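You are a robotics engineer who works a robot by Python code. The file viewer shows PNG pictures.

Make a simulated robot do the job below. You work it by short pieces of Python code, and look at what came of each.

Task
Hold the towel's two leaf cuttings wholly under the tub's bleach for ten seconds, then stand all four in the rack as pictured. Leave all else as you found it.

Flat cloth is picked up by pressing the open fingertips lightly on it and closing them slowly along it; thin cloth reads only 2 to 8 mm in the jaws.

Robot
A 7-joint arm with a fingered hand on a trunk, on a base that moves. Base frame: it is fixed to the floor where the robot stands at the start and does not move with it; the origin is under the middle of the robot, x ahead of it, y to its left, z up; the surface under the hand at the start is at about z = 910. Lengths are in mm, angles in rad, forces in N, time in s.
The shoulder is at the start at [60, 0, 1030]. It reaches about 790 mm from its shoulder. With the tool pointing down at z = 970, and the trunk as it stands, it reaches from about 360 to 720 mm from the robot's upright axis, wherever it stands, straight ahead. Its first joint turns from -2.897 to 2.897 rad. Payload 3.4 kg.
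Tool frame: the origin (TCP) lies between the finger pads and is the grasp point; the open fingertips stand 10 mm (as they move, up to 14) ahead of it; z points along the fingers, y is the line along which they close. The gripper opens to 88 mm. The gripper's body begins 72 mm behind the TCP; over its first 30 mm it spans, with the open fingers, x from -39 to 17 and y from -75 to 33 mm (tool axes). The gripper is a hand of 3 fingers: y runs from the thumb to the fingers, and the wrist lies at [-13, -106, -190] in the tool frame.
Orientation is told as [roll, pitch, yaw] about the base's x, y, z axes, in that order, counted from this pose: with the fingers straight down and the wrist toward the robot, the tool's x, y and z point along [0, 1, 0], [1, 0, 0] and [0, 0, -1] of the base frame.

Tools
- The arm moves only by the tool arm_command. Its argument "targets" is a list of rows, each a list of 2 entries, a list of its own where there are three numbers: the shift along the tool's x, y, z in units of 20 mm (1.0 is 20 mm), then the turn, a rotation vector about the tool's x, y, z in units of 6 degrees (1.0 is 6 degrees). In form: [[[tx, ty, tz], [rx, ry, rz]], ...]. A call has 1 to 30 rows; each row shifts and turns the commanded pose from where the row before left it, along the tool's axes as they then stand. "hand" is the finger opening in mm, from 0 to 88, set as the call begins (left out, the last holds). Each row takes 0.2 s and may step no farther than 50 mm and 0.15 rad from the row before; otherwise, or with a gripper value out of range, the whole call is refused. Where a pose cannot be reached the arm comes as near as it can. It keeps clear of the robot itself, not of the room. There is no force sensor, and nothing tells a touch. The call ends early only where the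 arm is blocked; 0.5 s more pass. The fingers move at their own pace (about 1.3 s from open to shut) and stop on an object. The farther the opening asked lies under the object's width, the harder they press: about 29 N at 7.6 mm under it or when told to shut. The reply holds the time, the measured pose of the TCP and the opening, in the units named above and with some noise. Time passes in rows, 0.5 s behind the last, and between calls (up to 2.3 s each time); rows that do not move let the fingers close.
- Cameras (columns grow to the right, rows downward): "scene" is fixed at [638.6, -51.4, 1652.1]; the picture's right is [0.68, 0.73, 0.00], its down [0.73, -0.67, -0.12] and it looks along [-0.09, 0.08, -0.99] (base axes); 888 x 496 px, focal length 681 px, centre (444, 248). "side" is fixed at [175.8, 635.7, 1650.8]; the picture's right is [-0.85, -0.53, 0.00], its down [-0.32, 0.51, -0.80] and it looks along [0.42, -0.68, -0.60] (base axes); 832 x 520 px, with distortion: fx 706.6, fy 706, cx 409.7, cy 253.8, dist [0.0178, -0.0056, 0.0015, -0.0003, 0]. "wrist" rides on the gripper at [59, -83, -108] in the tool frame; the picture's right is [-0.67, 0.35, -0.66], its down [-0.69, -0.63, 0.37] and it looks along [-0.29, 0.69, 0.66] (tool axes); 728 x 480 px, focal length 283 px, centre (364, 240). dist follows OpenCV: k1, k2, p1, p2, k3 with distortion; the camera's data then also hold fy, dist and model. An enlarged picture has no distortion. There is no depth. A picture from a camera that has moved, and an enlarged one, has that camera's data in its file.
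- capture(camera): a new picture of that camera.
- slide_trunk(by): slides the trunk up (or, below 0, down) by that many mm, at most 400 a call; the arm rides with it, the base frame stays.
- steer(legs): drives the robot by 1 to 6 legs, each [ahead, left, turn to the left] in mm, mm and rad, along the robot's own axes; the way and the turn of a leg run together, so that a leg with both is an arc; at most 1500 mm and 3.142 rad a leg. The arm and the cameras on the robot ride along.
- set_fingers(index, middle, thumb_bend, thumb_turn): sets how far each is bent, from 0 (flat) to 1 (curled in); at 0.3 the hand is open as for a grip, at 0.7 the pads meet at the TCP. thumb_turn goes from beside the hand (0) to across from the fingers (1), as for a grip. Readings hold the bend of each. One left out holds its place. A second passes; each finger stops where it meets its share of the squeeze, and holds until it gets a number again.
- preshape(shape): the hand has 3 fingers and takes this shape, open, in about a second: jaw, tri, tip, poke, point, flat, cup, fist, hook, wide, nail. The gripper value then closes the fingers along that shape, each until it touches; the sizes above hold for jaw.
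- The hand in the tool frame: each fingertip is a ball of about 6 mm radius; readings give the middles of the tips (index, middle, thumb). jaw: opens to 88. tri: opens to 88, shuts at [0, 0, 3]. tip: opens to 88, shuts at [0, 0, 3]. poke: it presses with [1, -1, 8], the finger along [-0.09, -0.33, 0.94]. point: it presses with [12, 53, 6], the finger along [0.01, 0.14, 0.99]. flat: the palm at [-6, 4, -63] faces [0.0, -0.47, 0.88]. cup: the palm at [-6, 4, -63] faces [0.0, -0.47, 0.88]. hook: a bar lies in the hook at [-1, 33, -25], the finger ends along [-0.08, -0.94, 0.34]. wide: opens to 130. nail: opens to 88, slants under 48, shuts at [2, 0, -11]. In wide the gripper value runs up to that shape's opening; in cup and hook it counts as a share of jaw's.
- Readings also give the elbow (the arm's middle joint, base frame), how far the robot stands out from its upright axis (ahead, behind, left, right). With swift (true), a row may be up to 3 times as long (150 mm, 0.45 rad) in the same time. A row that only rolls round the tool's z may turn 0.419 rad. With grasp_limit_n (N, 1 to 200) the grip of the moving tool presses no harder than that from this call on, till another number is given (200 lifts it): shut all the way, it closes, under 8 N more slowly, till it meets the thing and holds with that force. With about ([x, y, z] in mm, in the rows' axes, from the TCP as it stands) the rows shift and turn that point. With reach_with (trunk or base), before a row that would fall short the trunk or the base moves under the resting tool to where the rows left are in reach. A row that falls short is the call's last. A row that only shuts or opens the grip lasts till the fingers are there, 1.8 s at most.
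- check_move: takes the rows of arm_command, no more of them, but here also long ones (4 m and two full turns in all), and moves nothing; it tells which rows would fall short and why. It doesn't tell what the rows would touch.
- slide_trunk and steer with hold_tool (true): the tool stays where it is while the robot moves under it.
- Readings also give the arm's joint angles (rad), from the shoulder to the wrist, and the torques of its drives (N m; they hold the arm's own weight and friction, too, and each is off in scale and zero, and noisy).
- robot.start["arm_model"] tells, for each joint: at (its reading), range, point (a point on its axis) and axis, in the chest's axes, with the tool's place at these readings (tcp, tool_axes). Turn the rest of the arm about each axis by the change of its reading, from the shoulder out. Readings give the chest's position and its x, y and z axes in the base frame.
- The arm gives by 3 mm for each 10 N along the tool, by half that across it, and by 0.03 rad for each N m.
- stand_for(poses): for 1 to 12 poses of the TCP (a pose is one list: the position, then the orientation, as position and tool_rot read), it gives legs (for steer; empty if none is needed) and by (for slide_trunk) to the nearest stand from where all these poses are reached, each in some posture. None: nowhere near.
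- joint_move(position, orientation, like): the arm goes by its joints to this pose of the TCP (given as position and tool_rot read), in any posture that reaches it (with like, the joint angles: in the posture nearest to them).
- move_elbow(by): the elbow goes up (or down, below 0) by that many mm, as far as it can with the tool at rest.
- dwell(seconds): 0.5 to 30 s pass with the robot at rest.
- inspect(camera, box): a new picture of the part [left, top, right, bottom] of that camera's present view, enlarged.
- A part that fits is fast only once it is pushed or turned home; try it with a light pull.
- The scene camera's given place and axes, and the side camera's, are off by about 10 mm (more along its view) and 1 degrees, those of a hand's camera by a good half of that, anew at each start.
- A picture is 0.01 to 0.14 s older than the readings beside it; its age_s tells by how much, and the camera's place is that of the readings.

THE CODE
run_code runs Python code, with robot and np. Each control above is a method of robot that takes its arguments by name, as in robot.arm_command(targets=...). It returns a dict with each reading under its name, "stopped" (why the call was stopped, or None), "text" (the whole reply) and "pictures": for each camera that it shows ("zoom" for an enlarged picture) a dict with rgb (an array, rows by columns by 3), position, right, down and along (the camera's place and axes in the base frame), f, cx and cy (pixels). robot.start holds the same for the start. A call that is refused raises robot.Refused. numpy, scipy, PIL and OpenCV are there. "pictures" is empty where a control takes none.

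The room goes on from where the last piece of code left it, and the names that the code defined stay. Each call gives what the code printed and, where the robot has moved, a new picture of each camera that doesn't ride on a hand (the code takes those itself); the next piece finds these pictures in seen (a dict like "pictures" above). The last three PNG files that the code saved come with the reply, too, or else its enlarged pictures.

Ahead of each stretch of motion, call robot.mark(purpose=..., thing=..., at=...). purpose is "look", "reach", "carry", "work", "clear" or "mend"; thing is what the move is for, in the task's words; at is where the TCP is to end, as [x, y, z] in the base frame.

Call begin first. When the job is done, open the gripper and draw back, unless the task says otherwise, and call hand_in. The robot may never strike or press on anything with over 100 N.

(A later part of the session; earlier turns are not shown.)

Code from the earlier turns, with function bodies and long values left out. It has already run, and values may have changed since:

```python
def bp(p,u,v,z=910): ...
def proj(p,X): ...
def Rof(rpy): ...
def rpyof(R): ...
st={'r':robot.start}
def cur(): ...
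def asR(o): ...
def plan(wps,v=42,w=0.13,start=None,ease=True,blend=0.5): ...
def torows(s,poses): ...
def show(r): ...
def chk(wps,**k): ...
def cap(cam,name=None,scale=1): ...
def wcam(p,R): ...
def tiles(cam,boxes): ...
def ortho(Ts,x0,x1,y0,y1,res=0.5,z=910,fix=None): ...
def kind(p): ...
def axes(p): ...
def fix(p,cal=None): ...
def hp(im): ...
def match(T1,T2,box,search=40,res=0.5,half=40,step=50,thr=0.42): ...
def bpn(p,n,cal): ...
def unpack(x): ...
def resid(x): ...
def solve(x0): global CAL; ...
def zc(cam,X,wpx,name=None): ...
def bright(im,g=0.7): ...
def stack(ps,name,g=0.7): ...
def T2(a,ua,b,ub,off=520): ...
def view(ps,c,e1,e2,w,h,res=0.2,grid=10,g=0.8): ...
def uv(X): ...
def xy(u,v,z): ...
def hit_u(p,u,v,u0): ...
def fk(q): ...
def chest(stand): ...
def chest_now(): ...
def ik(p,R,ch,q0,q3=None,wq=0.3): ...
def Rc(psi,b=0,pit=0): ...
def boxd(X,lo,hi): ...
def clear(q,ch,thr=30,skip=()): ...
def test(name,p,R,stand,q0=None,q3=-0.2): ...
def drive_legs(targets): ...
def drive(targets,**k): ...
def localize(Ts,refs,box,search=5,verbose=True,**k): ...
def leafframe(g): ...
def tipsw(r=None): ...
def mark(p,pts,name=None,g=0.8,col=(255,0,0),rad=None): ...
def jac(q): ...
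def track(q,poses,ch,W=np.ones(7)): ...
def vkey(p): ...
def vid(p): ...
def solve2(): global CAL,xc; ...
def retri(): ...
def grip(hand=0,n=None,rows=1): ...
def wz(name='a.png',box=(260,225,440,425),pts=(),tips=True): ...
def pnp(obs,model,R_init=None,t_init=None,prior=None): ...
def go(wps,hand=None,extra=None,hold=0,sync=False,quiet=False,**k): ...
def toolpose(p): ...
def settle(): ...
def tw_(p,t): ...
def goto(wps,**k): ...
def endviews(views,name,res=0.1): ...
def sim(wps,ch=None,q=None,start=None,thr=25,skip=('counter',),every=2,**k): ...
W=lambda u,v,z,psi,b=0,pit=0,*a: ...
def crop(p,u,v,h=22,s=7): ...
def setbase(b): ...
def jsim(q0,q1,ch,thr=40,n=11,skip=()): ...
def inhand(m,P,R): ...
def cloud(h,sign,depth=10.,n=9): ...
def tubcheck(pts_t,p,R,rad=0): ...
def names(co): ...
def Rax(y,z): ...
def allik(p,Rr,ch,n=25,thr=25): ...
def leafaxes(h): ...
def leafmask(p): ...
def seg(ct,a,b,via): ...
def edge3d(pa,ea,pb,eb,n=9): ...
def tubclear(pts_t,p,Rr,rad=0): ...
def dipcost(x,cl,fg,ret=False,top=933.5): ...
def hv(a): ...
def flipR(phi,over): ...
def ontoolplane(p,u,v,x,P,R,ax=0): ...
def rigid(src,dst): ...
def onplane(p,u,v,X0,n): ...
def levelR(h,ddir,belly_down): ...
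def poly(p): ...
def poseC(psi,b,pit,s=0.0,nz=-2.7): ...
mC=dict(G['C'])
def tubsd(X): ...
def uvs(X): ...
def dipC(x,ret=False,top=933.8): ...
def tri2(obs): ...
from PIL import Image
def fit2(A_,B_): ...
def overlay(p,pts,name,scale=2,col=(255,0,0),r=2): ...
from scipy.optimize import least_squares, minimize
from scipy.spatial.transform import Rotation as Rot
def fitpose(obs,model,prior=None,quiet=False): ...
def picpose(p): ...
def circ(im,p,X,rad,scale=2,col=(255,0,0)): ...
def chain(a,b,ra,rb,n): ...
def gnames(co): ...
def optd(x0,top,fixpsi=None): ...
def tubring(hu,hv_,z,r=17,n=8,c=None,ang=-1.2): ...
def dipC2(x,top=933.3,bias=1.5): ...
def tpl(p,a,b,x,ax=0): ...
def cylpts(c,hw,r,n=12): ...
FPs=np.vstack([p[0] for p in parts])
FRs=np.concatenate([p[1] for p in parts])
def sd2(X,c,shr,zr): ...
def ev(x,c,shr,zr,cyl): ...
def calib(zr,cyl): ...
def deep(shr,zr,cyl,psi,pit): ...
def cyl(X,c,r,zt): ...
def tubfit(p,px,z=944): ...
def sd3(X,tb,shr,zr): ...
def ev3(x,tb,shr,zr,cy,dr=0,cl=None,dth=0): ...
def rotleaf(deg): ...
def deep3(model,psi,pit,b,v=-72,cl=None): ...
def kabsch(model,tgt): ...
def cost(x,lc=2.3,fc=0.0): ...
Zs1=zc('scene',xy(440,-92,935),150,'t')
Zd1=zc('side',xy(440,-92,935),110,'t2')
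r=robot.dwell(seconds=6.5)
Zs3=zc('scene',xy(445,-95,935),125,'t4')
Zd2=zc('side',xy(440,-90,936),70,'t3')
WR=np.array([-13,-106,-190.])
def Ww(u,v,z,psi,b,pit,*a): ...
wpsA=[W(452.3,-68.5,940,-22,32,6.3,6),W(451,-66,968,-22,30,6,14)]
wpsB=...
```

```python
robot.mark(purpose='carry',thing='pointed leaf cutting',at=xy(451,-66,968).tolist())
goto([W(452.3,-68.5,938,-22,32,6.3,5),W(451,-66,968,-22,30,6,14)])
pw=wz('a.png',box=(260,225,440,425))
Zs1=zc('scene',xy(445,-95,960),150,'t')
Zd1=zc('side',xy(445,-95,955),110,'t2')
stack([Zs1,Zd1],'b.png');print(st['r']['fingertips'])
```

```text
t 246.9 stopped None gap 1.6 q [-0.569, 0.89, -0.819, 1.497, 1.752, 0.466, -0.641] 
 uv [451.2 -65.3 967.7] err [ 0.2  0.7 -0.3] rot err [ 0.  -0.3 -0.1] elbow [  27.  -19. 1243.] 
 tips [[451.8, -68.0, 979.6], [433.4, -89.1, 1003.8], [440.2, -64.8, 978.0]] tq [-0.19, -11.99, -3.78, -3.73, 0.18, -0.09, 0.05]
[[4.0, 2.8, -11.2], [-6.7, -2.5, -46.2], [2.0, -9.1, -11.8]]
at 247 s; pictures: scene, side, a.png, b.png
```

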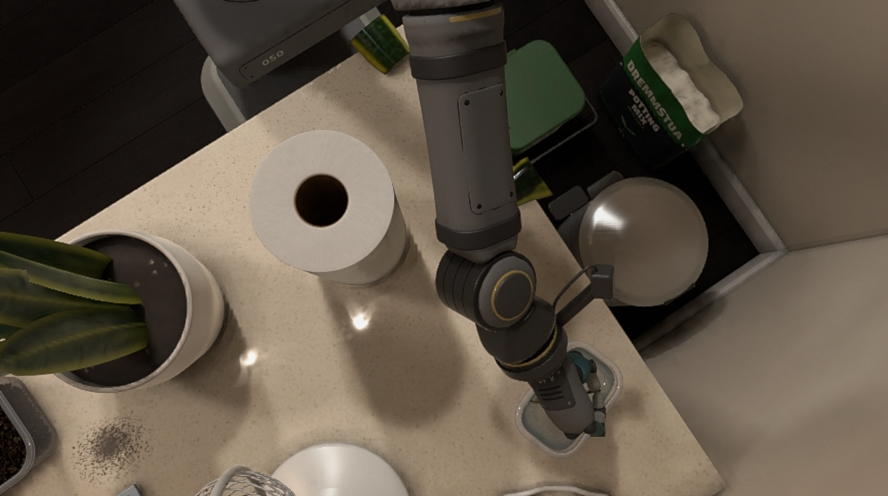

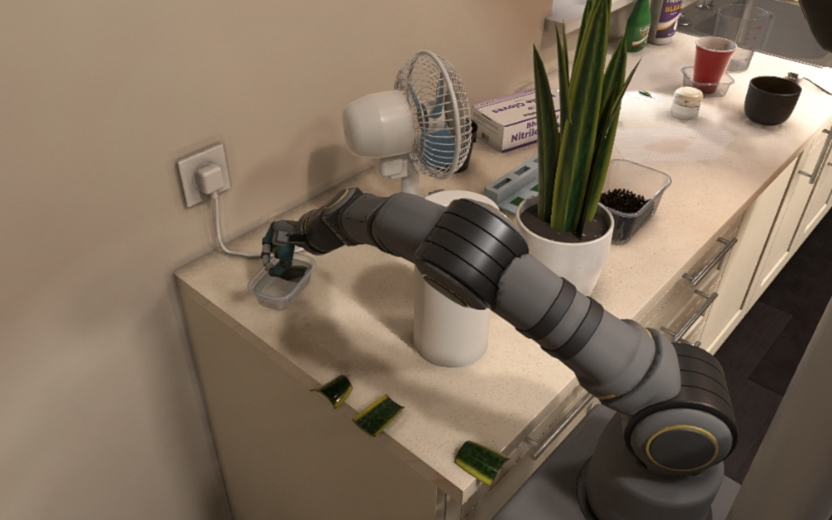

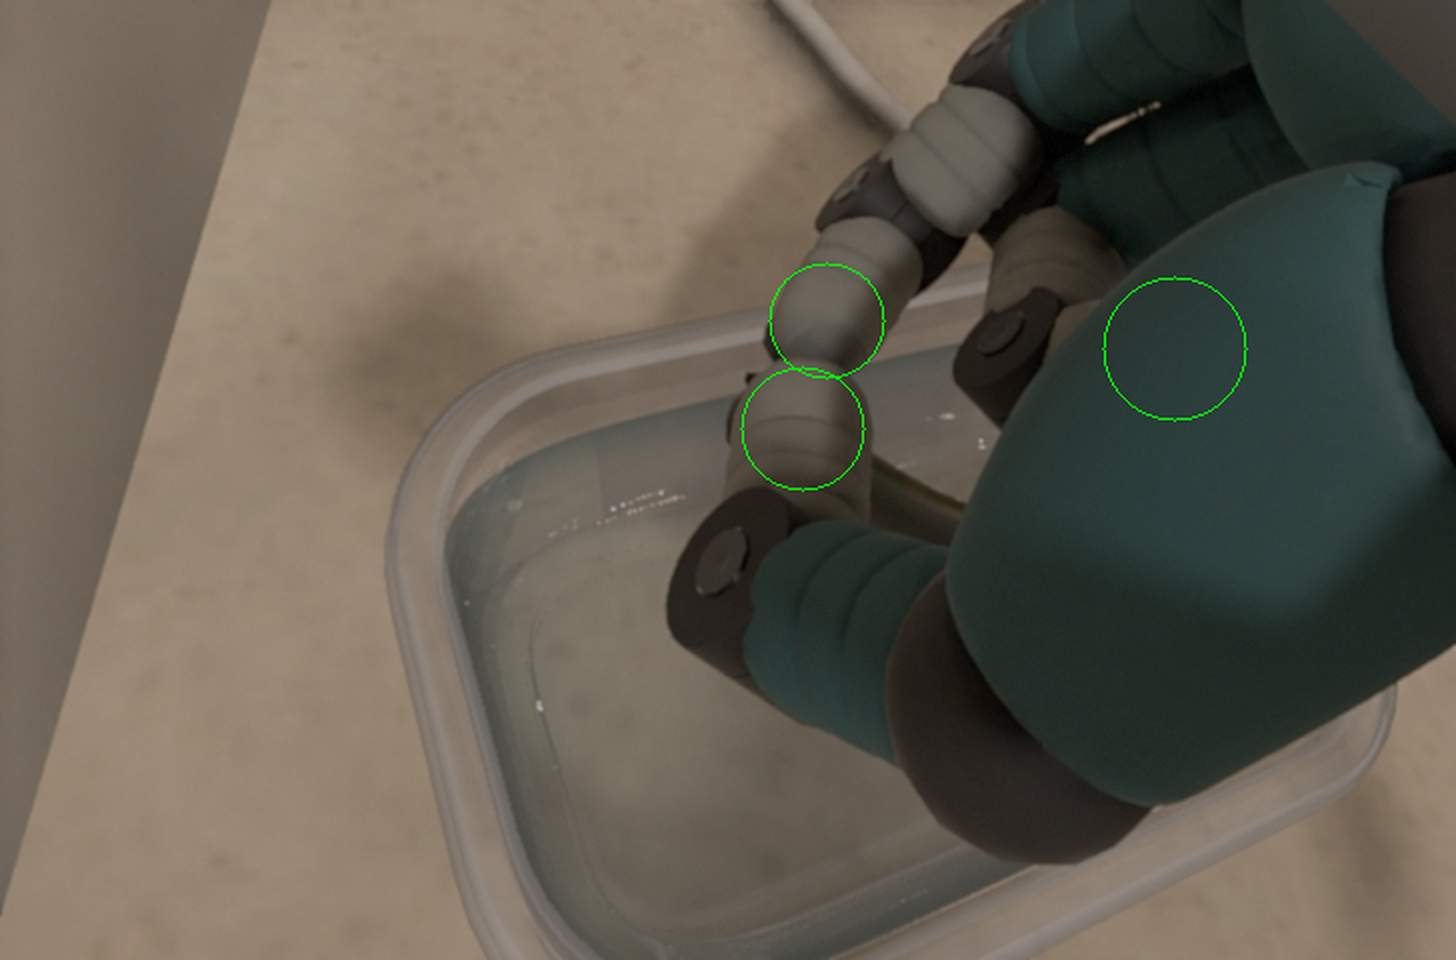

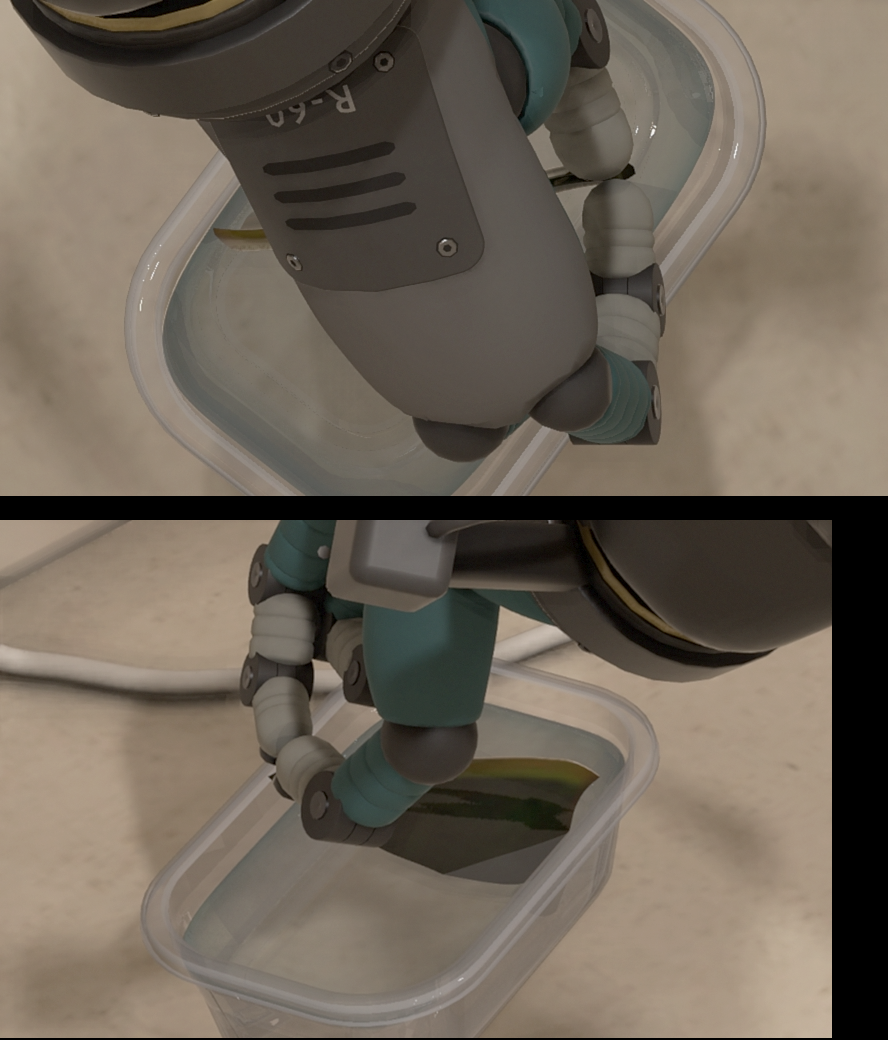

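```python
P,R=toolpose(pw)
Zs3=zc('scene',xy(447,-68,972),40,'t4');Zd2=zc('side',xy(447,-68,972),30,'t3')
stack([Zs3,Zd2],'b.png')
Zs4=zc('scene',xy(432,-115,955),60,'t4');Zd4=zc('side',xy(436,-100,950),62,'t3')
stack([Zs4,Zd4],'c.png')
pa=wz('a.png',box=(330,280,420,340),tips=False)
```

```text
at 247 s; pictures: b.png, c.png, a.png
```

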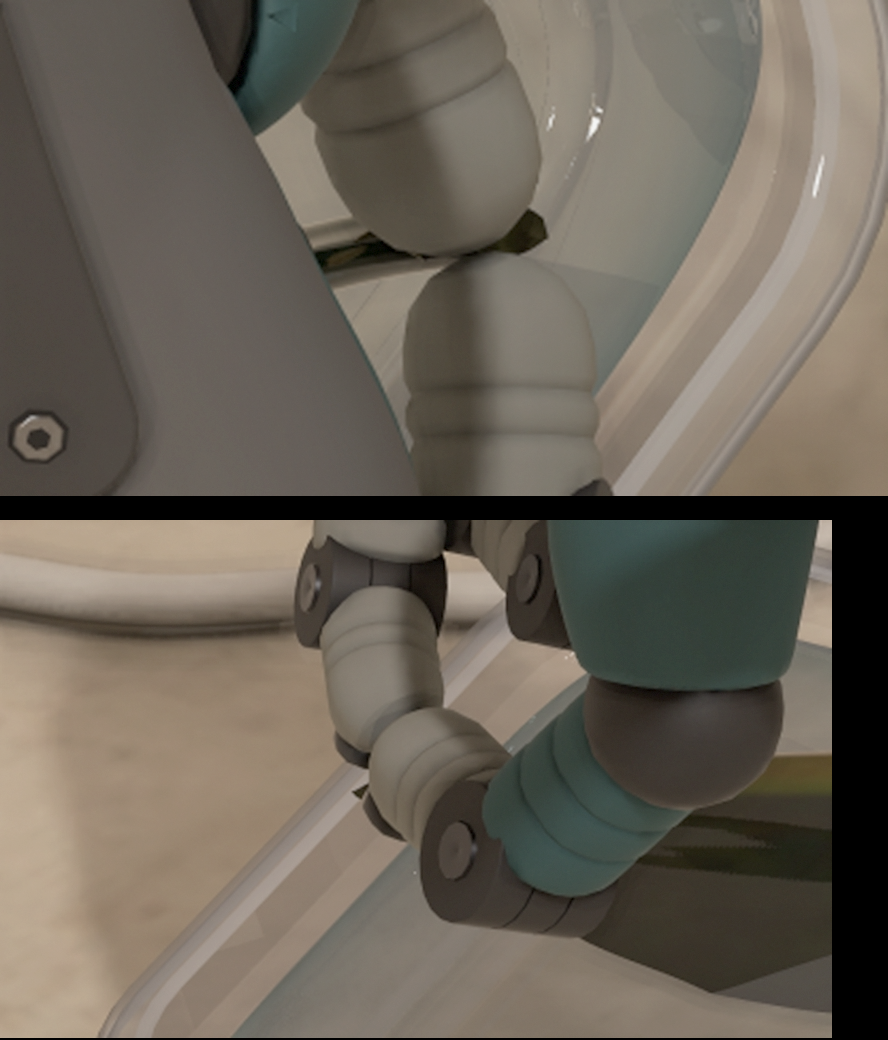

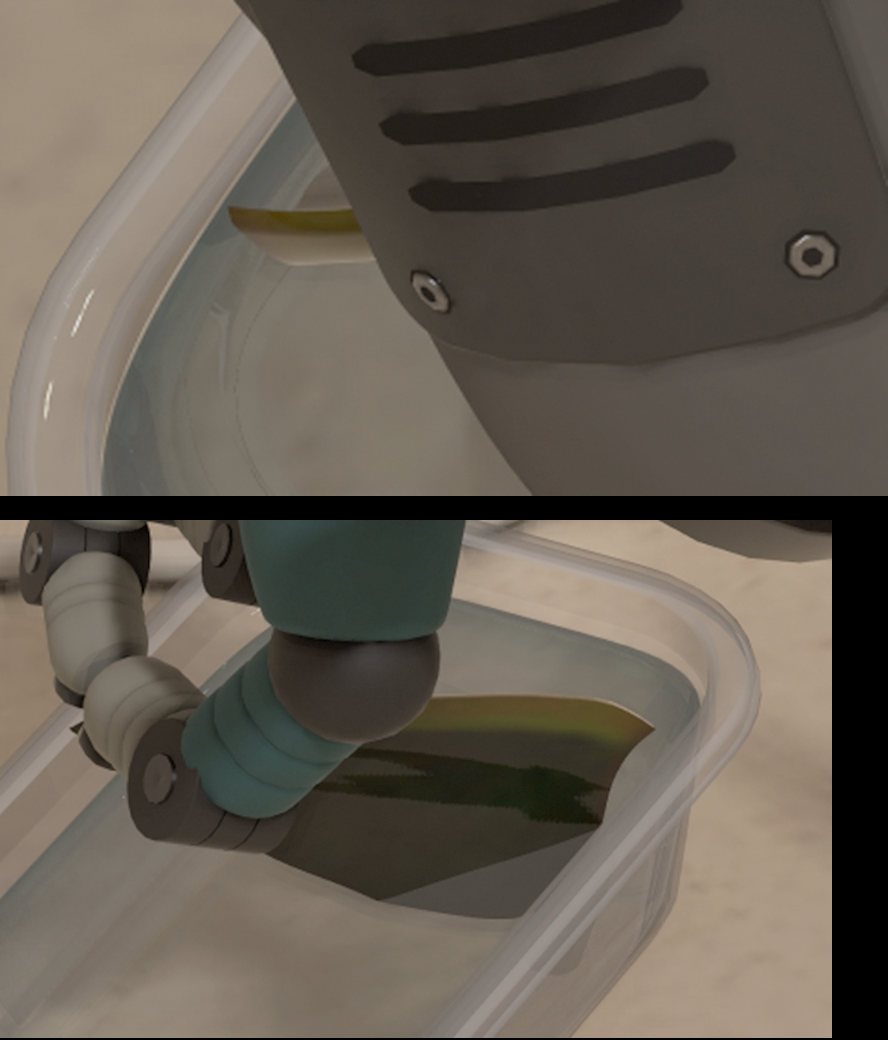

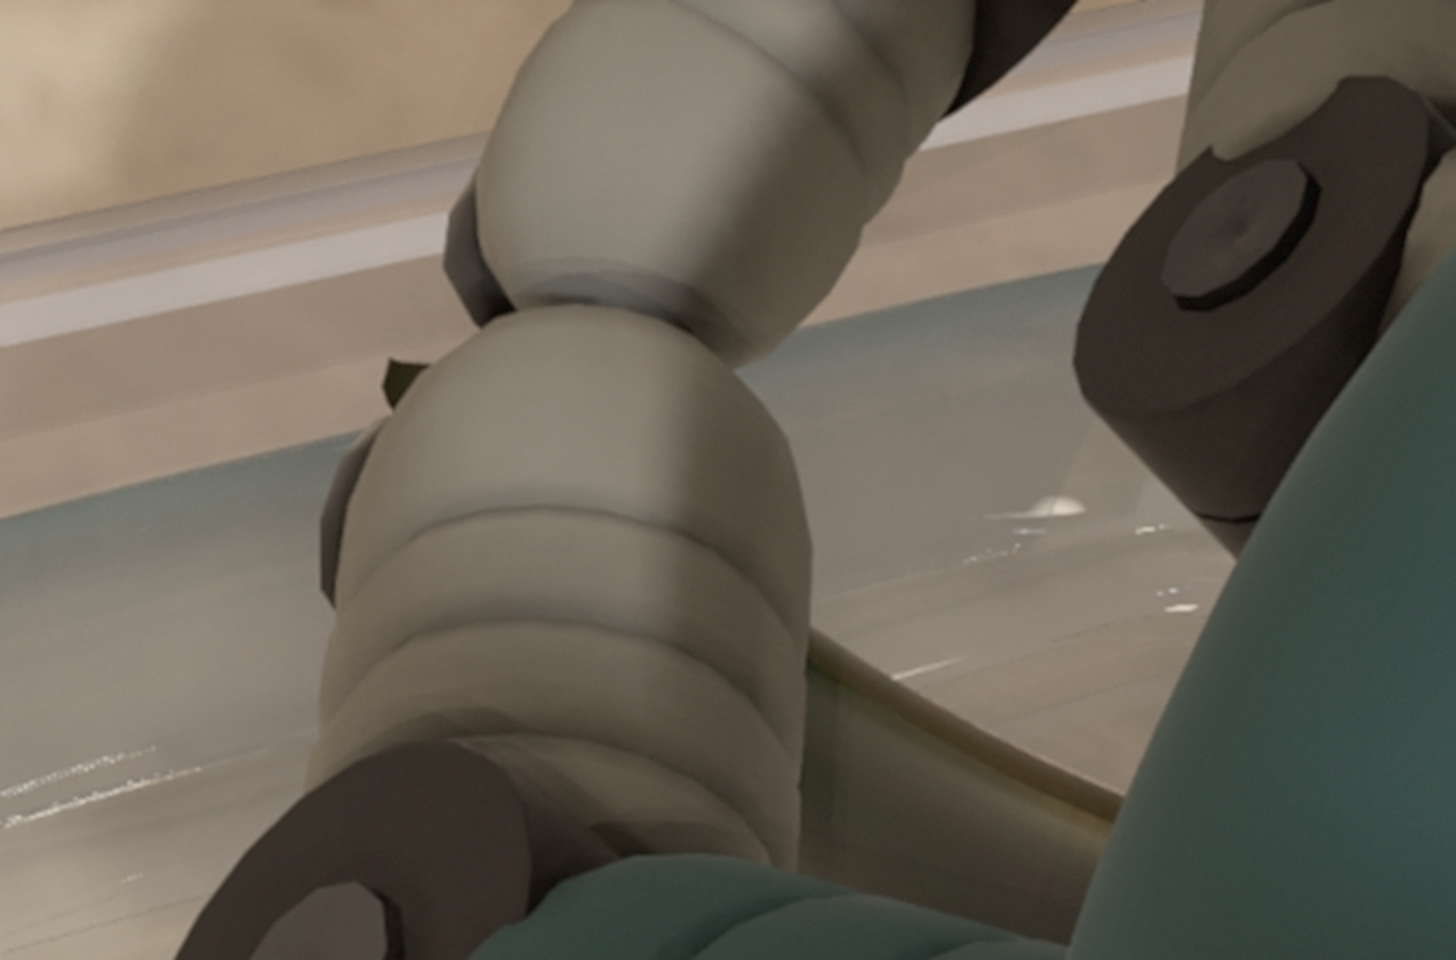

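```python
br_=tri2([(Zs4,229,207),(Zd4,655,209)]);tr_=tri2([(Zs3,549,236),(Zd2,352,273),(pa,390/2,358/2)])
print(uv(br_),uv(tr_),np.linalg.norm(br_-tr_),np.linalg.norm(mC['br']-mC['tr']))
w1_=bp(fix(Zd4),380,380,936.5);w2_=bp(fix(Zd4),602,304,936.5);print('waterline',uv(w1_),uv(w2_))
# start guess: rolled about the br-tr line
m0=kabsch(mC,{'br':br_,'tr':tr_,'N4':w1_})
for k in ['bl','br','tl','tr','F9','N9','N2','N3','N4','N5','F4','k0']: print(k,uv(m0[k]),(R.T@(m0[k]-P)).round(1))
tb=tubfit(Zs1,[(124,320),(150,238),(220,155),(765,135),(745,215),(668,303),(700,3),(160,420),(250,490)])
print('leaf to tub',sd3(uvs(np.array(list(m0.values()))),tb,0,944)[0].min())
overlay(Zd4,[v for k,v in m0.items() if k[0] in 'NF'],'a.png',scale=2)
```

```text
[ 422.4 -125.7  950. ] [449.9 -62.  972.2] 72.82545222245595 68.88694047770475
waterline [435.3 -92.4 936.5] [ 426.8 -119.8  936.5]
kabsch res [2.9 2.  3. ]
bl [ 426.1 -109.1  922.2] [-66.2  -8.4  13.4]
br [ 423.4 -123.6  951.8] [-63.7  -1.9 -19. ]
tl [451.6 -59.5 970.1] [ 5.9 -1.8  0.5]
tr [449.4 -63.5 973.3] [ 3.6 -1.8 -4.6]
F9 [445.8 -72.9 967.9] [-7.8 -1.6 -5. ]
N9 [447.6 -68.4 958.4] [-8.3 -2.8  5.7]
N2 [ 429.9 -102.6  925.3] [-58.1  -7.4  14.6]
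N3 [432.  -98.8 928.3] [-52.9  -6.8  14.2]
N4 [434.8 -93.  933.6] [-44.7  -6.2  13. ]
N5 [438.6 -86.9 939.1] [-35.8  -4.9  11.8]
F4 [ 435.  -105.8  962. ] [-40.6   2.  -16.8]
k0 [ 429.4 -120.2  940.3] [-64.9   1.   -5.9]
[445.2 -90.4  17.7] [-0.1  0.1 -0.5 -1.   0.7 -0.5 -1.  -0.3 -1.3]
leaf to tub 4.103862736479087
at 247 s; pictures: a.png
```

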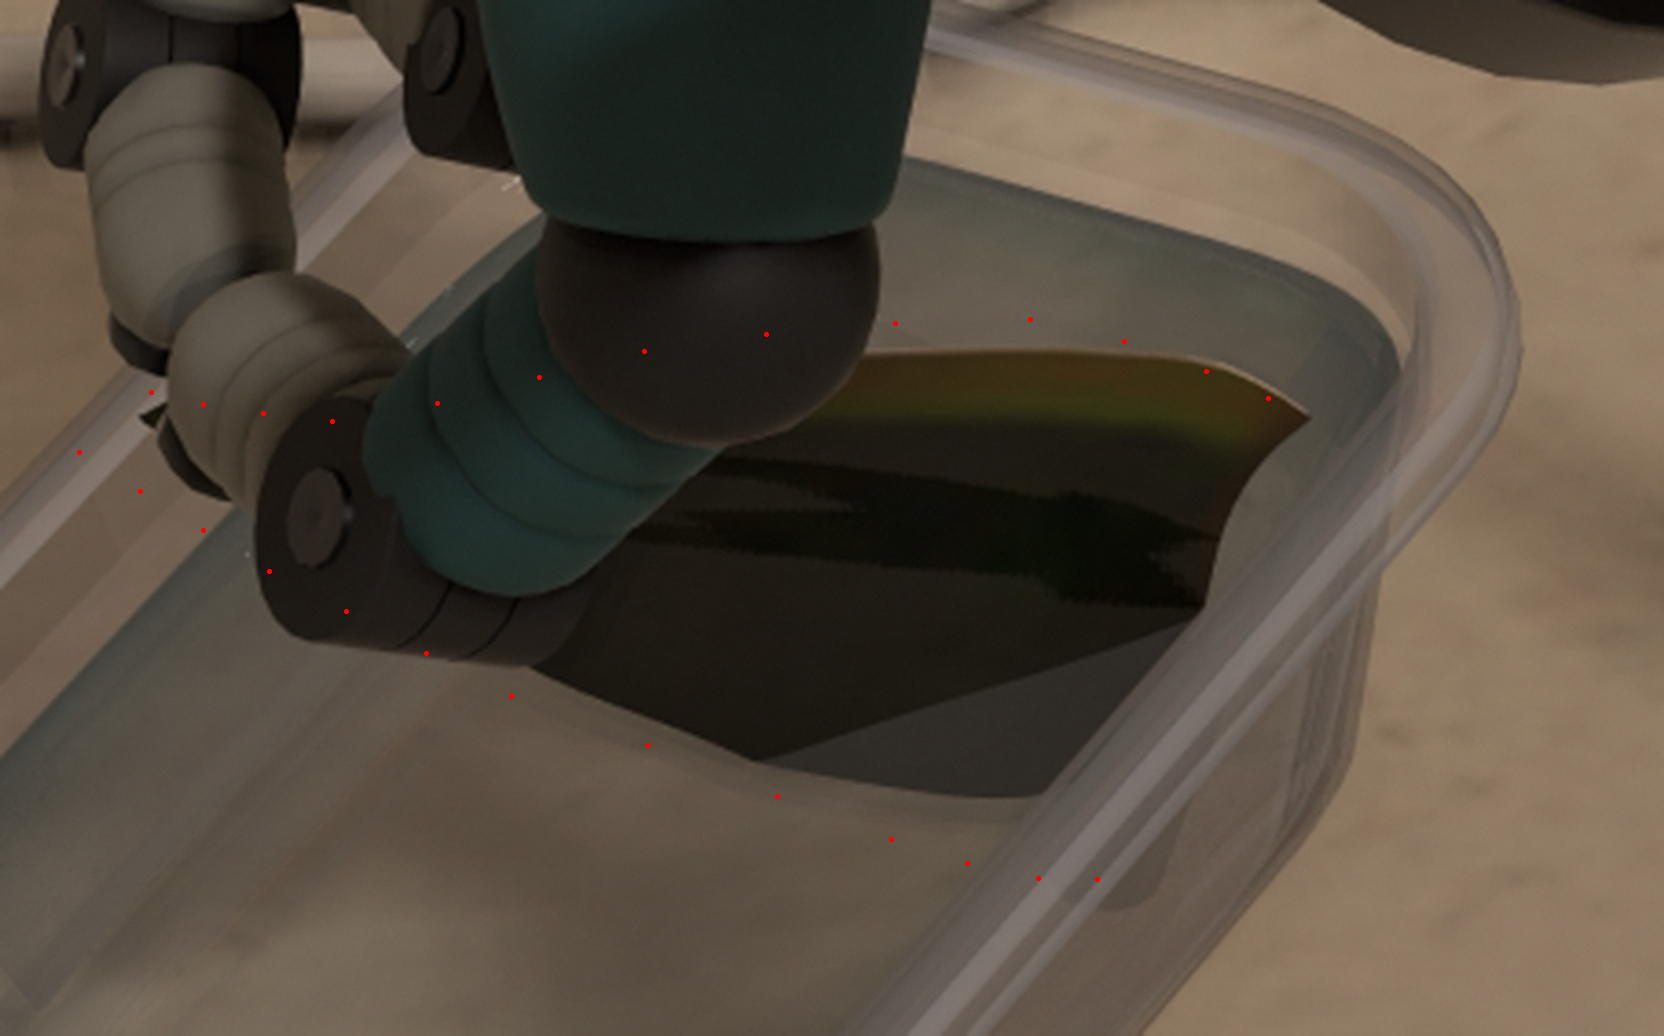

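```python
def fitedge(model,obs,edges,prior=0.01):
    """obs point matches; edges: (picture, [keys of a polyline], px, py) a pixel that lies on that polyline"""
    c=np.mean(list(model.values()),0)
    fo=[(fix(p),k,a,b) for p,k,a,b in obs];fe=[(fix(p),ks,a,b) for p,ks,a,b in edges]
    def mv(x,X): return c+Rot.from_rotvec(x[3:]/100).apply(X-c)+x[:3]
    def sc(f,X): return ((X-np.array(f['position']))@np.array(f['along']))/f['f']
    def fun(x):
        out=[]
        for f,k,a,b in fo:
            X=mv(x,model[k]);q=np.array(proj(f,X))[:2];out+=list((q-[a,b])*sc(f,X))
        for f,ks,a,b in fe:
            Xs=[mv(x,model[k]) for k in ks];q=np.array([np.array(proj(f,X))[:2] for X in Xs]);pt=np.array([a,b]);best=None
            for i in range(len(q)-1):
                d=q[i+1]-q[i];t=np.clip((pt-q[i])@d/(d@d),0,1);e=pt-q[i]-t*d;s_=np.linalg.norm(e)*np.sign(d[0]*e[1]-d[1]*e[0])
                if best is None or abs(s_)<abs(best):best=s_
            out.append(best*sc(f,Xs[0]))
        return np.r_[out,x*prior]
    s=least_squares(fun,np.zeros(6));print('res',np.round(s.fun[:-6],1).tolist(),'shift',np.round(s.x[:3],1),'rot',np.round(np.degrees(s.x[3:]/100),1))
    return {k:mv(s.x,v) for k,v in model.items()}
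NK=[f'N{i}' for i in range(13)];FK=[f'F{i}' for i in range(13)]
m0=kabsch(mC,{'br':br_,'tl':tr_,'N4':w1_})
mC10=fitedge(m0,[(Zs4,'br',229,207),(Zd4,'br',655,209),(Zs3,'tl',549,236),(Zd2,'tl',352,273),(pa,'tl',195,179)],[(Zd4,NK,380,380),(Zd4,NK,270,335),(Zd4,NK,500,398),(Zd4,FK,450,176),(Zd4,FK,590,178),(Zs4,FK,350,212),(pa,FK,405,315),(pa,FK,555,398)])
for k in ['bl','br','tl','tr','F11','N11','F10','N10','F9','N9','N2','N4','F4','k0']: print(k,uv(mC10[k]),(R.T@(mC10[k]-P)).round(1))
print('leaf to tub',sd3(uvs(np.array(list(mC10.values()))),tb,0,944)[0].min())
im=overlay(Zd4,[v for k,v in mC10.items() if k[0] in 'NF'],'a.png',scale=1)
im2=overlay(Zs3,[v for k,v in mC10.items() if k[0] in 'NF'],'a.png',scale=1)
im3=overlay(pa,[v for k,v in mC10.items() if k[0] in 'NF'],'a.png',scale=1)
im4=overlay(Zd2,[v for k,v in mC10.items() if k[0] in 'NF'],'a.png',scale=1)
o=Image.new('RGB',(1720,1040));o.paste(im2,(0,0));o.paste(im,(888,0));o.paste(im3,(0,520));o.paste(im4,(888,520));o.save('a.png')
```

```text
kabsch res [1.1 1.3 2.2]
res [0.1, -0.3, -0.3, 0.4, -0.1, 0.1, -0.5, 0.9, 0.3, 0.8, -1.2, -0.9, 1.4, -1.0, 0.4, -0.0, 0.3, -0.8] shift [ 0.8 -1.3 -1.4] rot [-7.2 -8.5 -3.8]
bl [ 431.9 -112.6  920.7] [-67.8  -1.8  14.8]
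br [ 422.4 -125.4  949.7] [-66.6  -2.2 -18.2]
tl [450.2 -62.1 970.9] [ 3.8 -1.9 -1.7]
tr [447.1 -65.8 973.7] [ 1.3 -2.9 -6.5]
F11 [446.4 -68.4 972. ] [-1.9 -2.6 -6.4]
N11 [449.7 -65.1 967.1] [-0.6 -1.5  0.2]
F10 [445.4 -71.6 970.1] [-5.8 -2.3 -6.4]
N10 [449.  -68.1 963.1] [-5.3 -1.2  2.1]
F9 [444.1 -75.2 968.1] [-10.1  -2.1  -6.6]
N9 [448.1 -71.3 959. ] [-10.2  -1.    4.1]
N2 [ 435.4 -106.2  924.3] [-59.7  -1.   15.5]
N4 [439.2 -96.4 933. ] [-46.3  -0.9  13.2]
F4 [ 432.8 -107.7  961.3] [-43.2   0.8 -17.7]
k0 [ 430.8 -122.9  939.5] [-67.    3.4  -6. ]
leaf to tub 5.832991567691941
at 247 s; pictures: a.png
```

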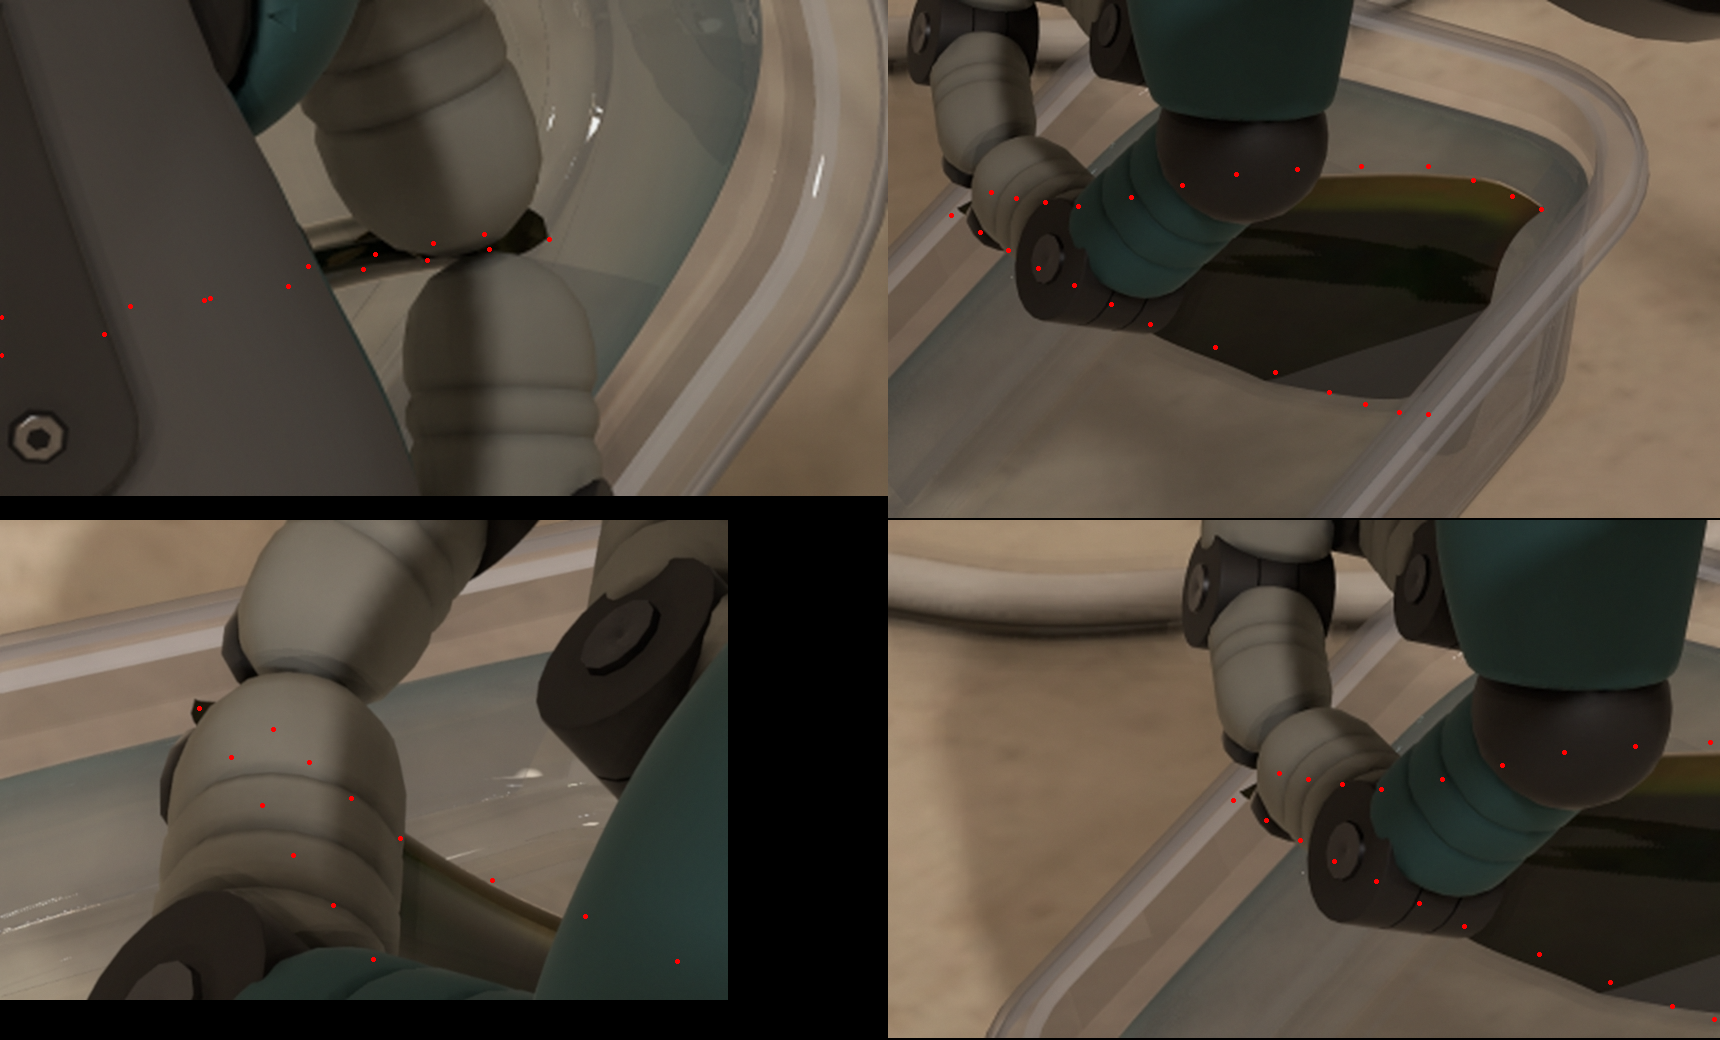

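```python
wps=[W(450,-66,1003,-22,30,6,14),W(412,-60,1020,-28,30,5,26),W(358,-50,1010,-38,30,3,30),W(348,-48,988,-40,30,2,16)]
sim(wps,every=3,thr=45)
robot.mark(purpose='mend',thing='pointed leaf cutting',at=xy(348,-48,988).tolist())
goto(wps)
pw=wz('a.png',box=(260,225,440,425))
Zs1=zc('scene',xy(335,-70,960),130,'t')
Zd1=zc('side',xy(335,-70,955),110,'t2')
stack([Zs1,Zd1],'b.png');print(st['r']['fingertips'])
```

```text
0 [-0.58, 0.88, -0.83, 1.5, 1.72, 0.47, -0.61] e0 [  26.  -17. 1244.] [ 297. -111. 1121.] {'roll': (15, 'fore'), 'tub': (40, 'hand10')}
3 [-0.69, 0.77, -0.92, 1.58, 1.54, 0.45, -0.43] e0 [  -0.  -10. 1269.] [ 278. -102. 1160.] {'roll': (27, 'fore')}
6 [-1.07, 0.6, -1.11, 1.94, 1.38, 0.24, -0.14] e0 [ -64.   12. 1302.] [ 205.  -61. 1161.] {'roll': (30, 'hand0')}
8 [-1.05, 0.58, -1.04, 1.99, 1.48, 0.17, -0.22] e0 [ -65.    8. 1305.] [ 195.  -55. 1143.] {'roll': (31, 'hand0')}
rows 9 maxerr 0.0 max dq [0.1 0.1 0.1 0.1 0.1 0.1 0.1] worst {'roll': (15, 'fore', 0), 'tub': (40, 'hand10', 0)} end [-1.05, 0.58, -1.04, 1.99, 1.48, 0.17, -0.22]
t 249.9 stopped None gap 0.1 q [-1.037, 0.59, -1.035, 1.979, 1.484, 0.18, -0.225] 
 uv [349.  -47.5 988.9] err [1.  0.5 0.9] rot err [0.1 0.2 0.1] elbow [ -64.    7. 1305.] 
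 tips [[348.7, -50.3, 1000.1], [328.1, -66.4, 1024.8], [338.8, -44.0, 998.5]] tq [0.56, -7.03, -2.89, -4.16, 0.08, -0.23, 0.01]
[[3.6, 1.9, -10.9], [-6.3, -2.5, -45.2], [1.4, -9.8, -10.6]]
at 250 s; pictures: scene, side, a.png, b.png
```

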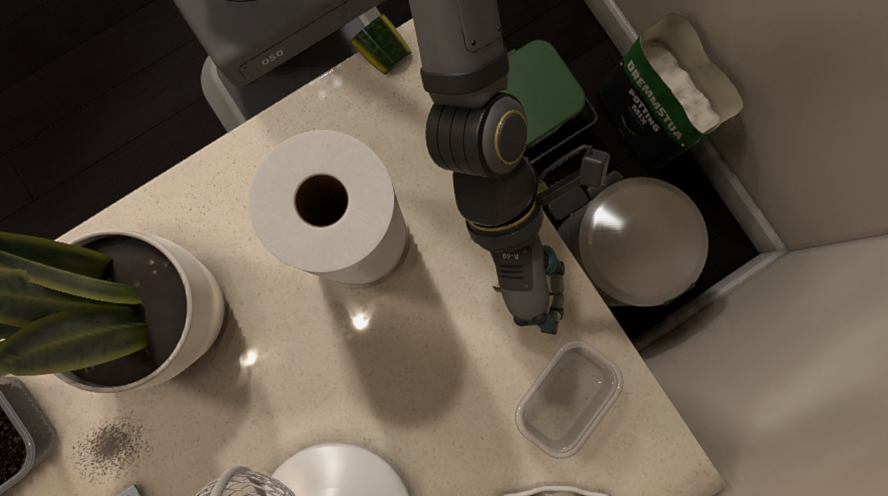

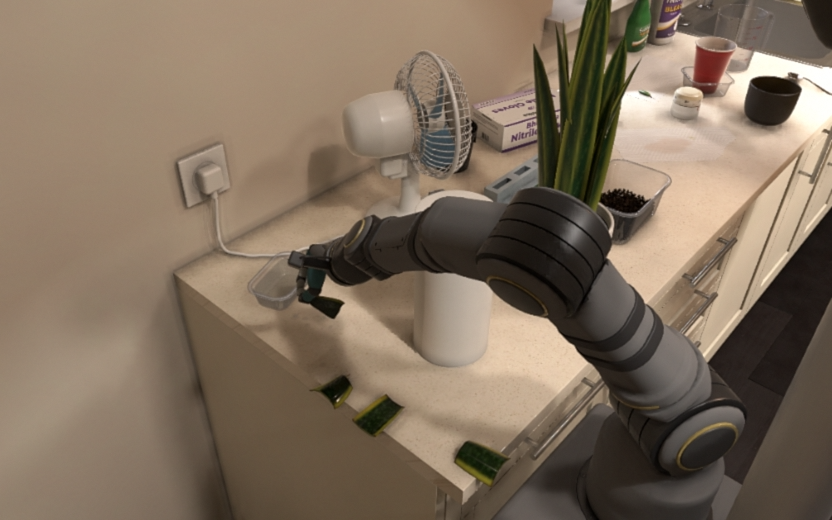

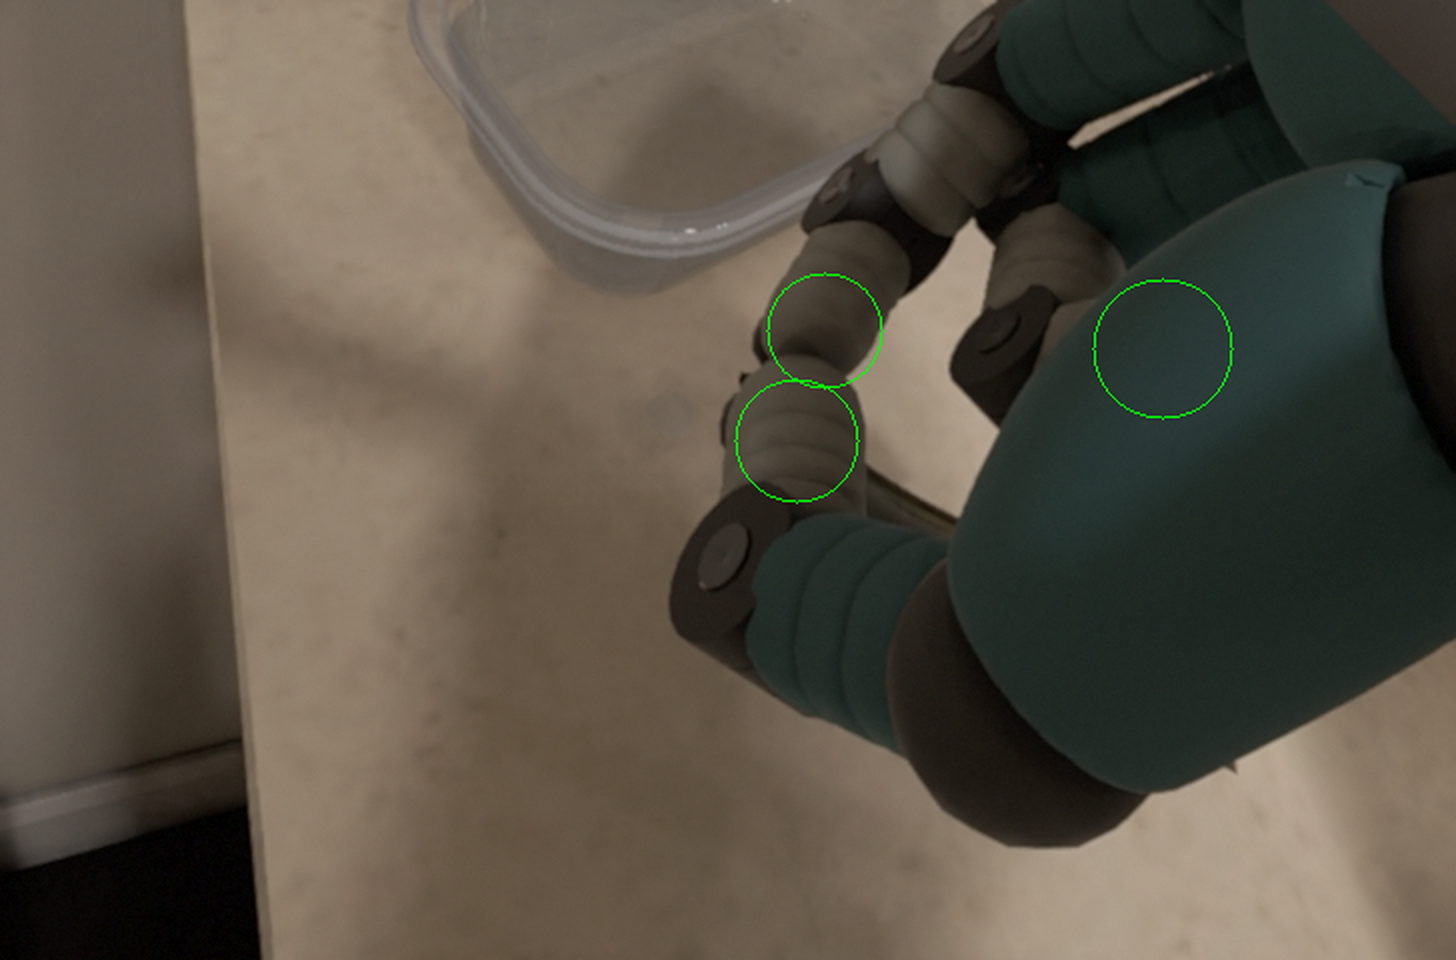

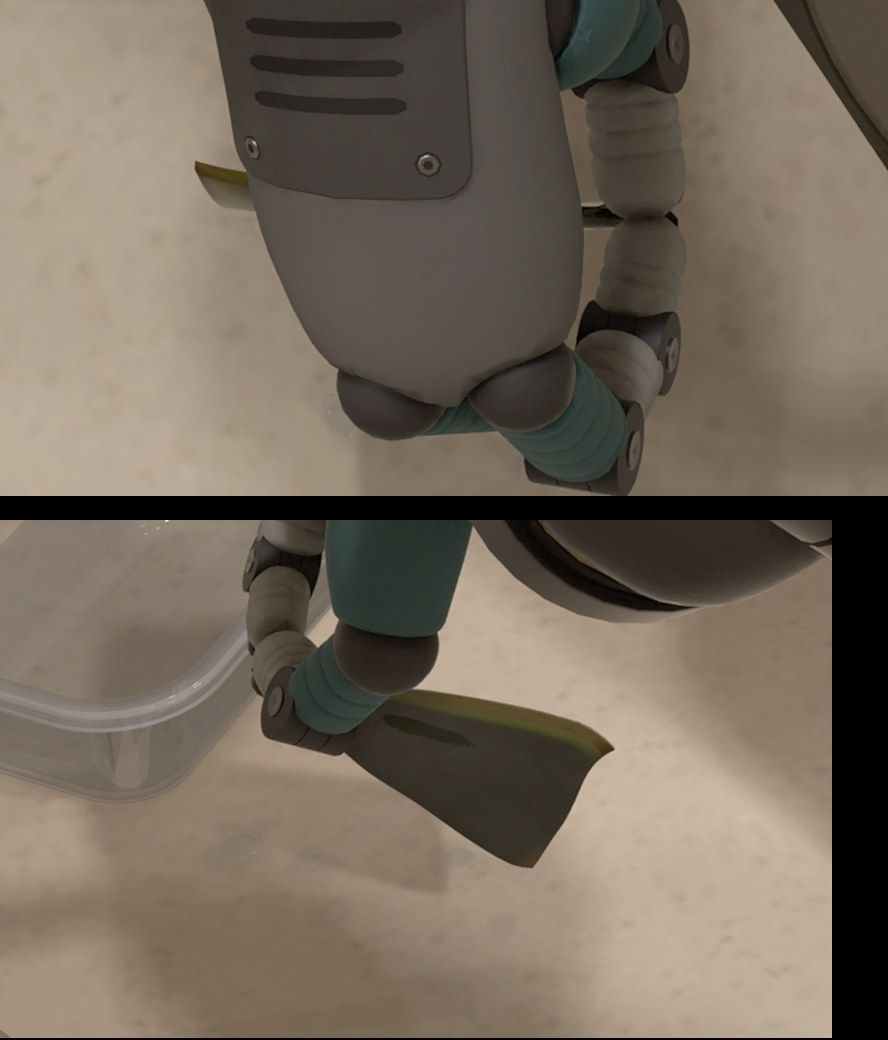

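```python
P,R=toolpose(pw)
m0={k:P+R@(Rc(-22,30,6).T@(v-xy(451.2,-65.3,967.7))) for k,v in mC10.items()}
mC11=fitpose([(Zs1,'br',195,162),(Zd1,'br',614,229),(Zd1,'bl',532,347),(pw,'tl',741/2,374/2),(Zs1,'tl',678,222)],m0,prior=np.array([.01,.01,.01,.05,.05,.05]))
hC6={k:R.T@(v-P) for k,v in mC11.items()}
print({k:hC6[k].round(1).tolist() for k in ('bl','br','tl','tr','N2')})
cl6=np.array(list(hC6.values()))
Rf=Rc(-40,4,-35);low=(cl6@Rf.T)[:,2].min();print('lowest rel TCP',low, 'fingers',((FPs@Rf.T)[:,2]-FRs).min())
zf=910-low+0.8
wps=[W(342,-46,962,-40,17,-18,16),W(336,-44,zf+5,-40,6,-33,14),W(335,-44,zf,-40,4,-35,5)]
for w in wps: print(uv(w[0]),uvs(w[0]+cl6@w[1].T)[:,2].min())
sim(wps,every=2,thr=45)
```

```text
res [0.3, -0.2, -0.4, -0.3, -0.1, -0.1, 0.5, 1.0, 0.1, 0.5] shift [ 0.1  2.2 -3.2] rot deg [6.5 0.4 0.6]
{'bl': [-66.7, -6.3, 20.3], 'br': [-67.7, -4.1, -12.7], 'tl': [3.6, -2.2, -1.0], 'tr': [0.8, -2.8, -5.7], 'N2': [-58.5, -5.3, 20.5]}
lowest rel TCP -17.93121339428455 fingers -4.45374110757459
[342. -46. 962.] 925.8435651995138
[336.  -44.  933.7] 913.0733328184261
[335.  -44.  928.7] 910.8
0 [-1.05, 0.64, -1.09, 1.94, 1.32, 0.29, -0.05] e0 [ -59.   19. 1297.] [ 205.  -59. 1149.] {'roll': (30, 'hand0')}
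2 [-0.96, 0.79, -1.13, 1.76, 1.12, 0.65, 0.13] e0 [ -30.   29. 1271.] [ 244.  -72. 1161.] {'roll': (35, 'hand0'), 'tub': (29, 'hand10')}
4 [-0.79, 0.92, -1.08, 1.51, 1.01, 0.97, 0.23] e0 [   6.   21. 1242.] [ 290.  -78. 1159.] {'tub': (8, 'hand10')}
6 [-0.65, 1.05, -1.03, 1.27, 0.95, 1.21, 0.31] e0 [  37.    6. 1212.] [ 330.  -80. 1146.] {'tub': (0, 'hand9'), 'cab': (34, 'hand10')}
7 [-0.63, 1.07, -1.02, 1.24, 0.95, 1.24, 0.32] e0 [  40.    4. 1208.] [ 334.  -79. 1144.] {'tub': (-1, 'hand9'), 'cab': (31, 'hand10')}
rows 8 maxerr 0.0 max dq [0.1 0.1 0.  0.1 0.1 0.2 0.1] worst {'roll': (30, 'hand0', 0), 'tub': (-1, 'hand9', 7), 'cab': (31, 'hand10', 7)} end [-0.63, 1.07, -1.02, 1.24, 0.95, 1.24, 0.32]
at 250 s; pictures: none, as the robot has not moved
```

```python
robot.mark(purpose='mend',thing='pointed leaf cutting',at=xy(335,-44,zf).tolist())
goto(wps)
r=grip(20,5,3)
pw=wz('a.png',box=(230,170,470,430))
Zs1=zc('scene',xy(325,-75,920),130,'t')
Zd1=zc('side',xy(325,-75,920),110,'t2')
stack([Zs1,Zd1],'b.png');print(st['r']['fingertips'])
```

```text
t 252.0 stopped None gap 0.1 q [-0.62, 1.058, -1.002, 1.234, 0.93, 1.23, 0.325] 
 uv [334.2 -45.7 928.9] err [-0.8 -1.7  0.1] rot err [ 0.2 -0.  -0.3] elbow [  38.    1. 1208.] 
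 tips [[342.1, -48.5, 936.9], [346.6, -68.1, 966.7], [335.3, -46.6, 942.0]] tq [0.63, -11.73, -3.83, -3.27, 0.09, -0.01, 0.02]
t 254.1 pos [709.6, 57.8, 927.9] rot [0.088, 0.611, -0.833] gap 21.8 stopped None 
 q [-0.621, 1.058, -1.002, 1.236, 0.932, 1.229, 0.325] elbow [427.1, 157.4, 1208.4] base [143.3, 92.0, -0.185] trunk [-571.0, 19.0]
[[1.7, 16.4, -9.6], [-7.6, -3.0, -39.4], [2.0, -17.2, -11.5]] [0.71, 0.93, 0.5, 1.0] [array([349.6, -57.3, 926.4]), array([342.9, -67.2, 961.2]), array([328.7, -41.2, 947.3])]
[[1.7, 16.4, -9.6], [-7.6, -3.0, -39.4], [2.0, -17.2, -11.5]]
at 254 s; pictures: scene, side, a.png, b.png
```

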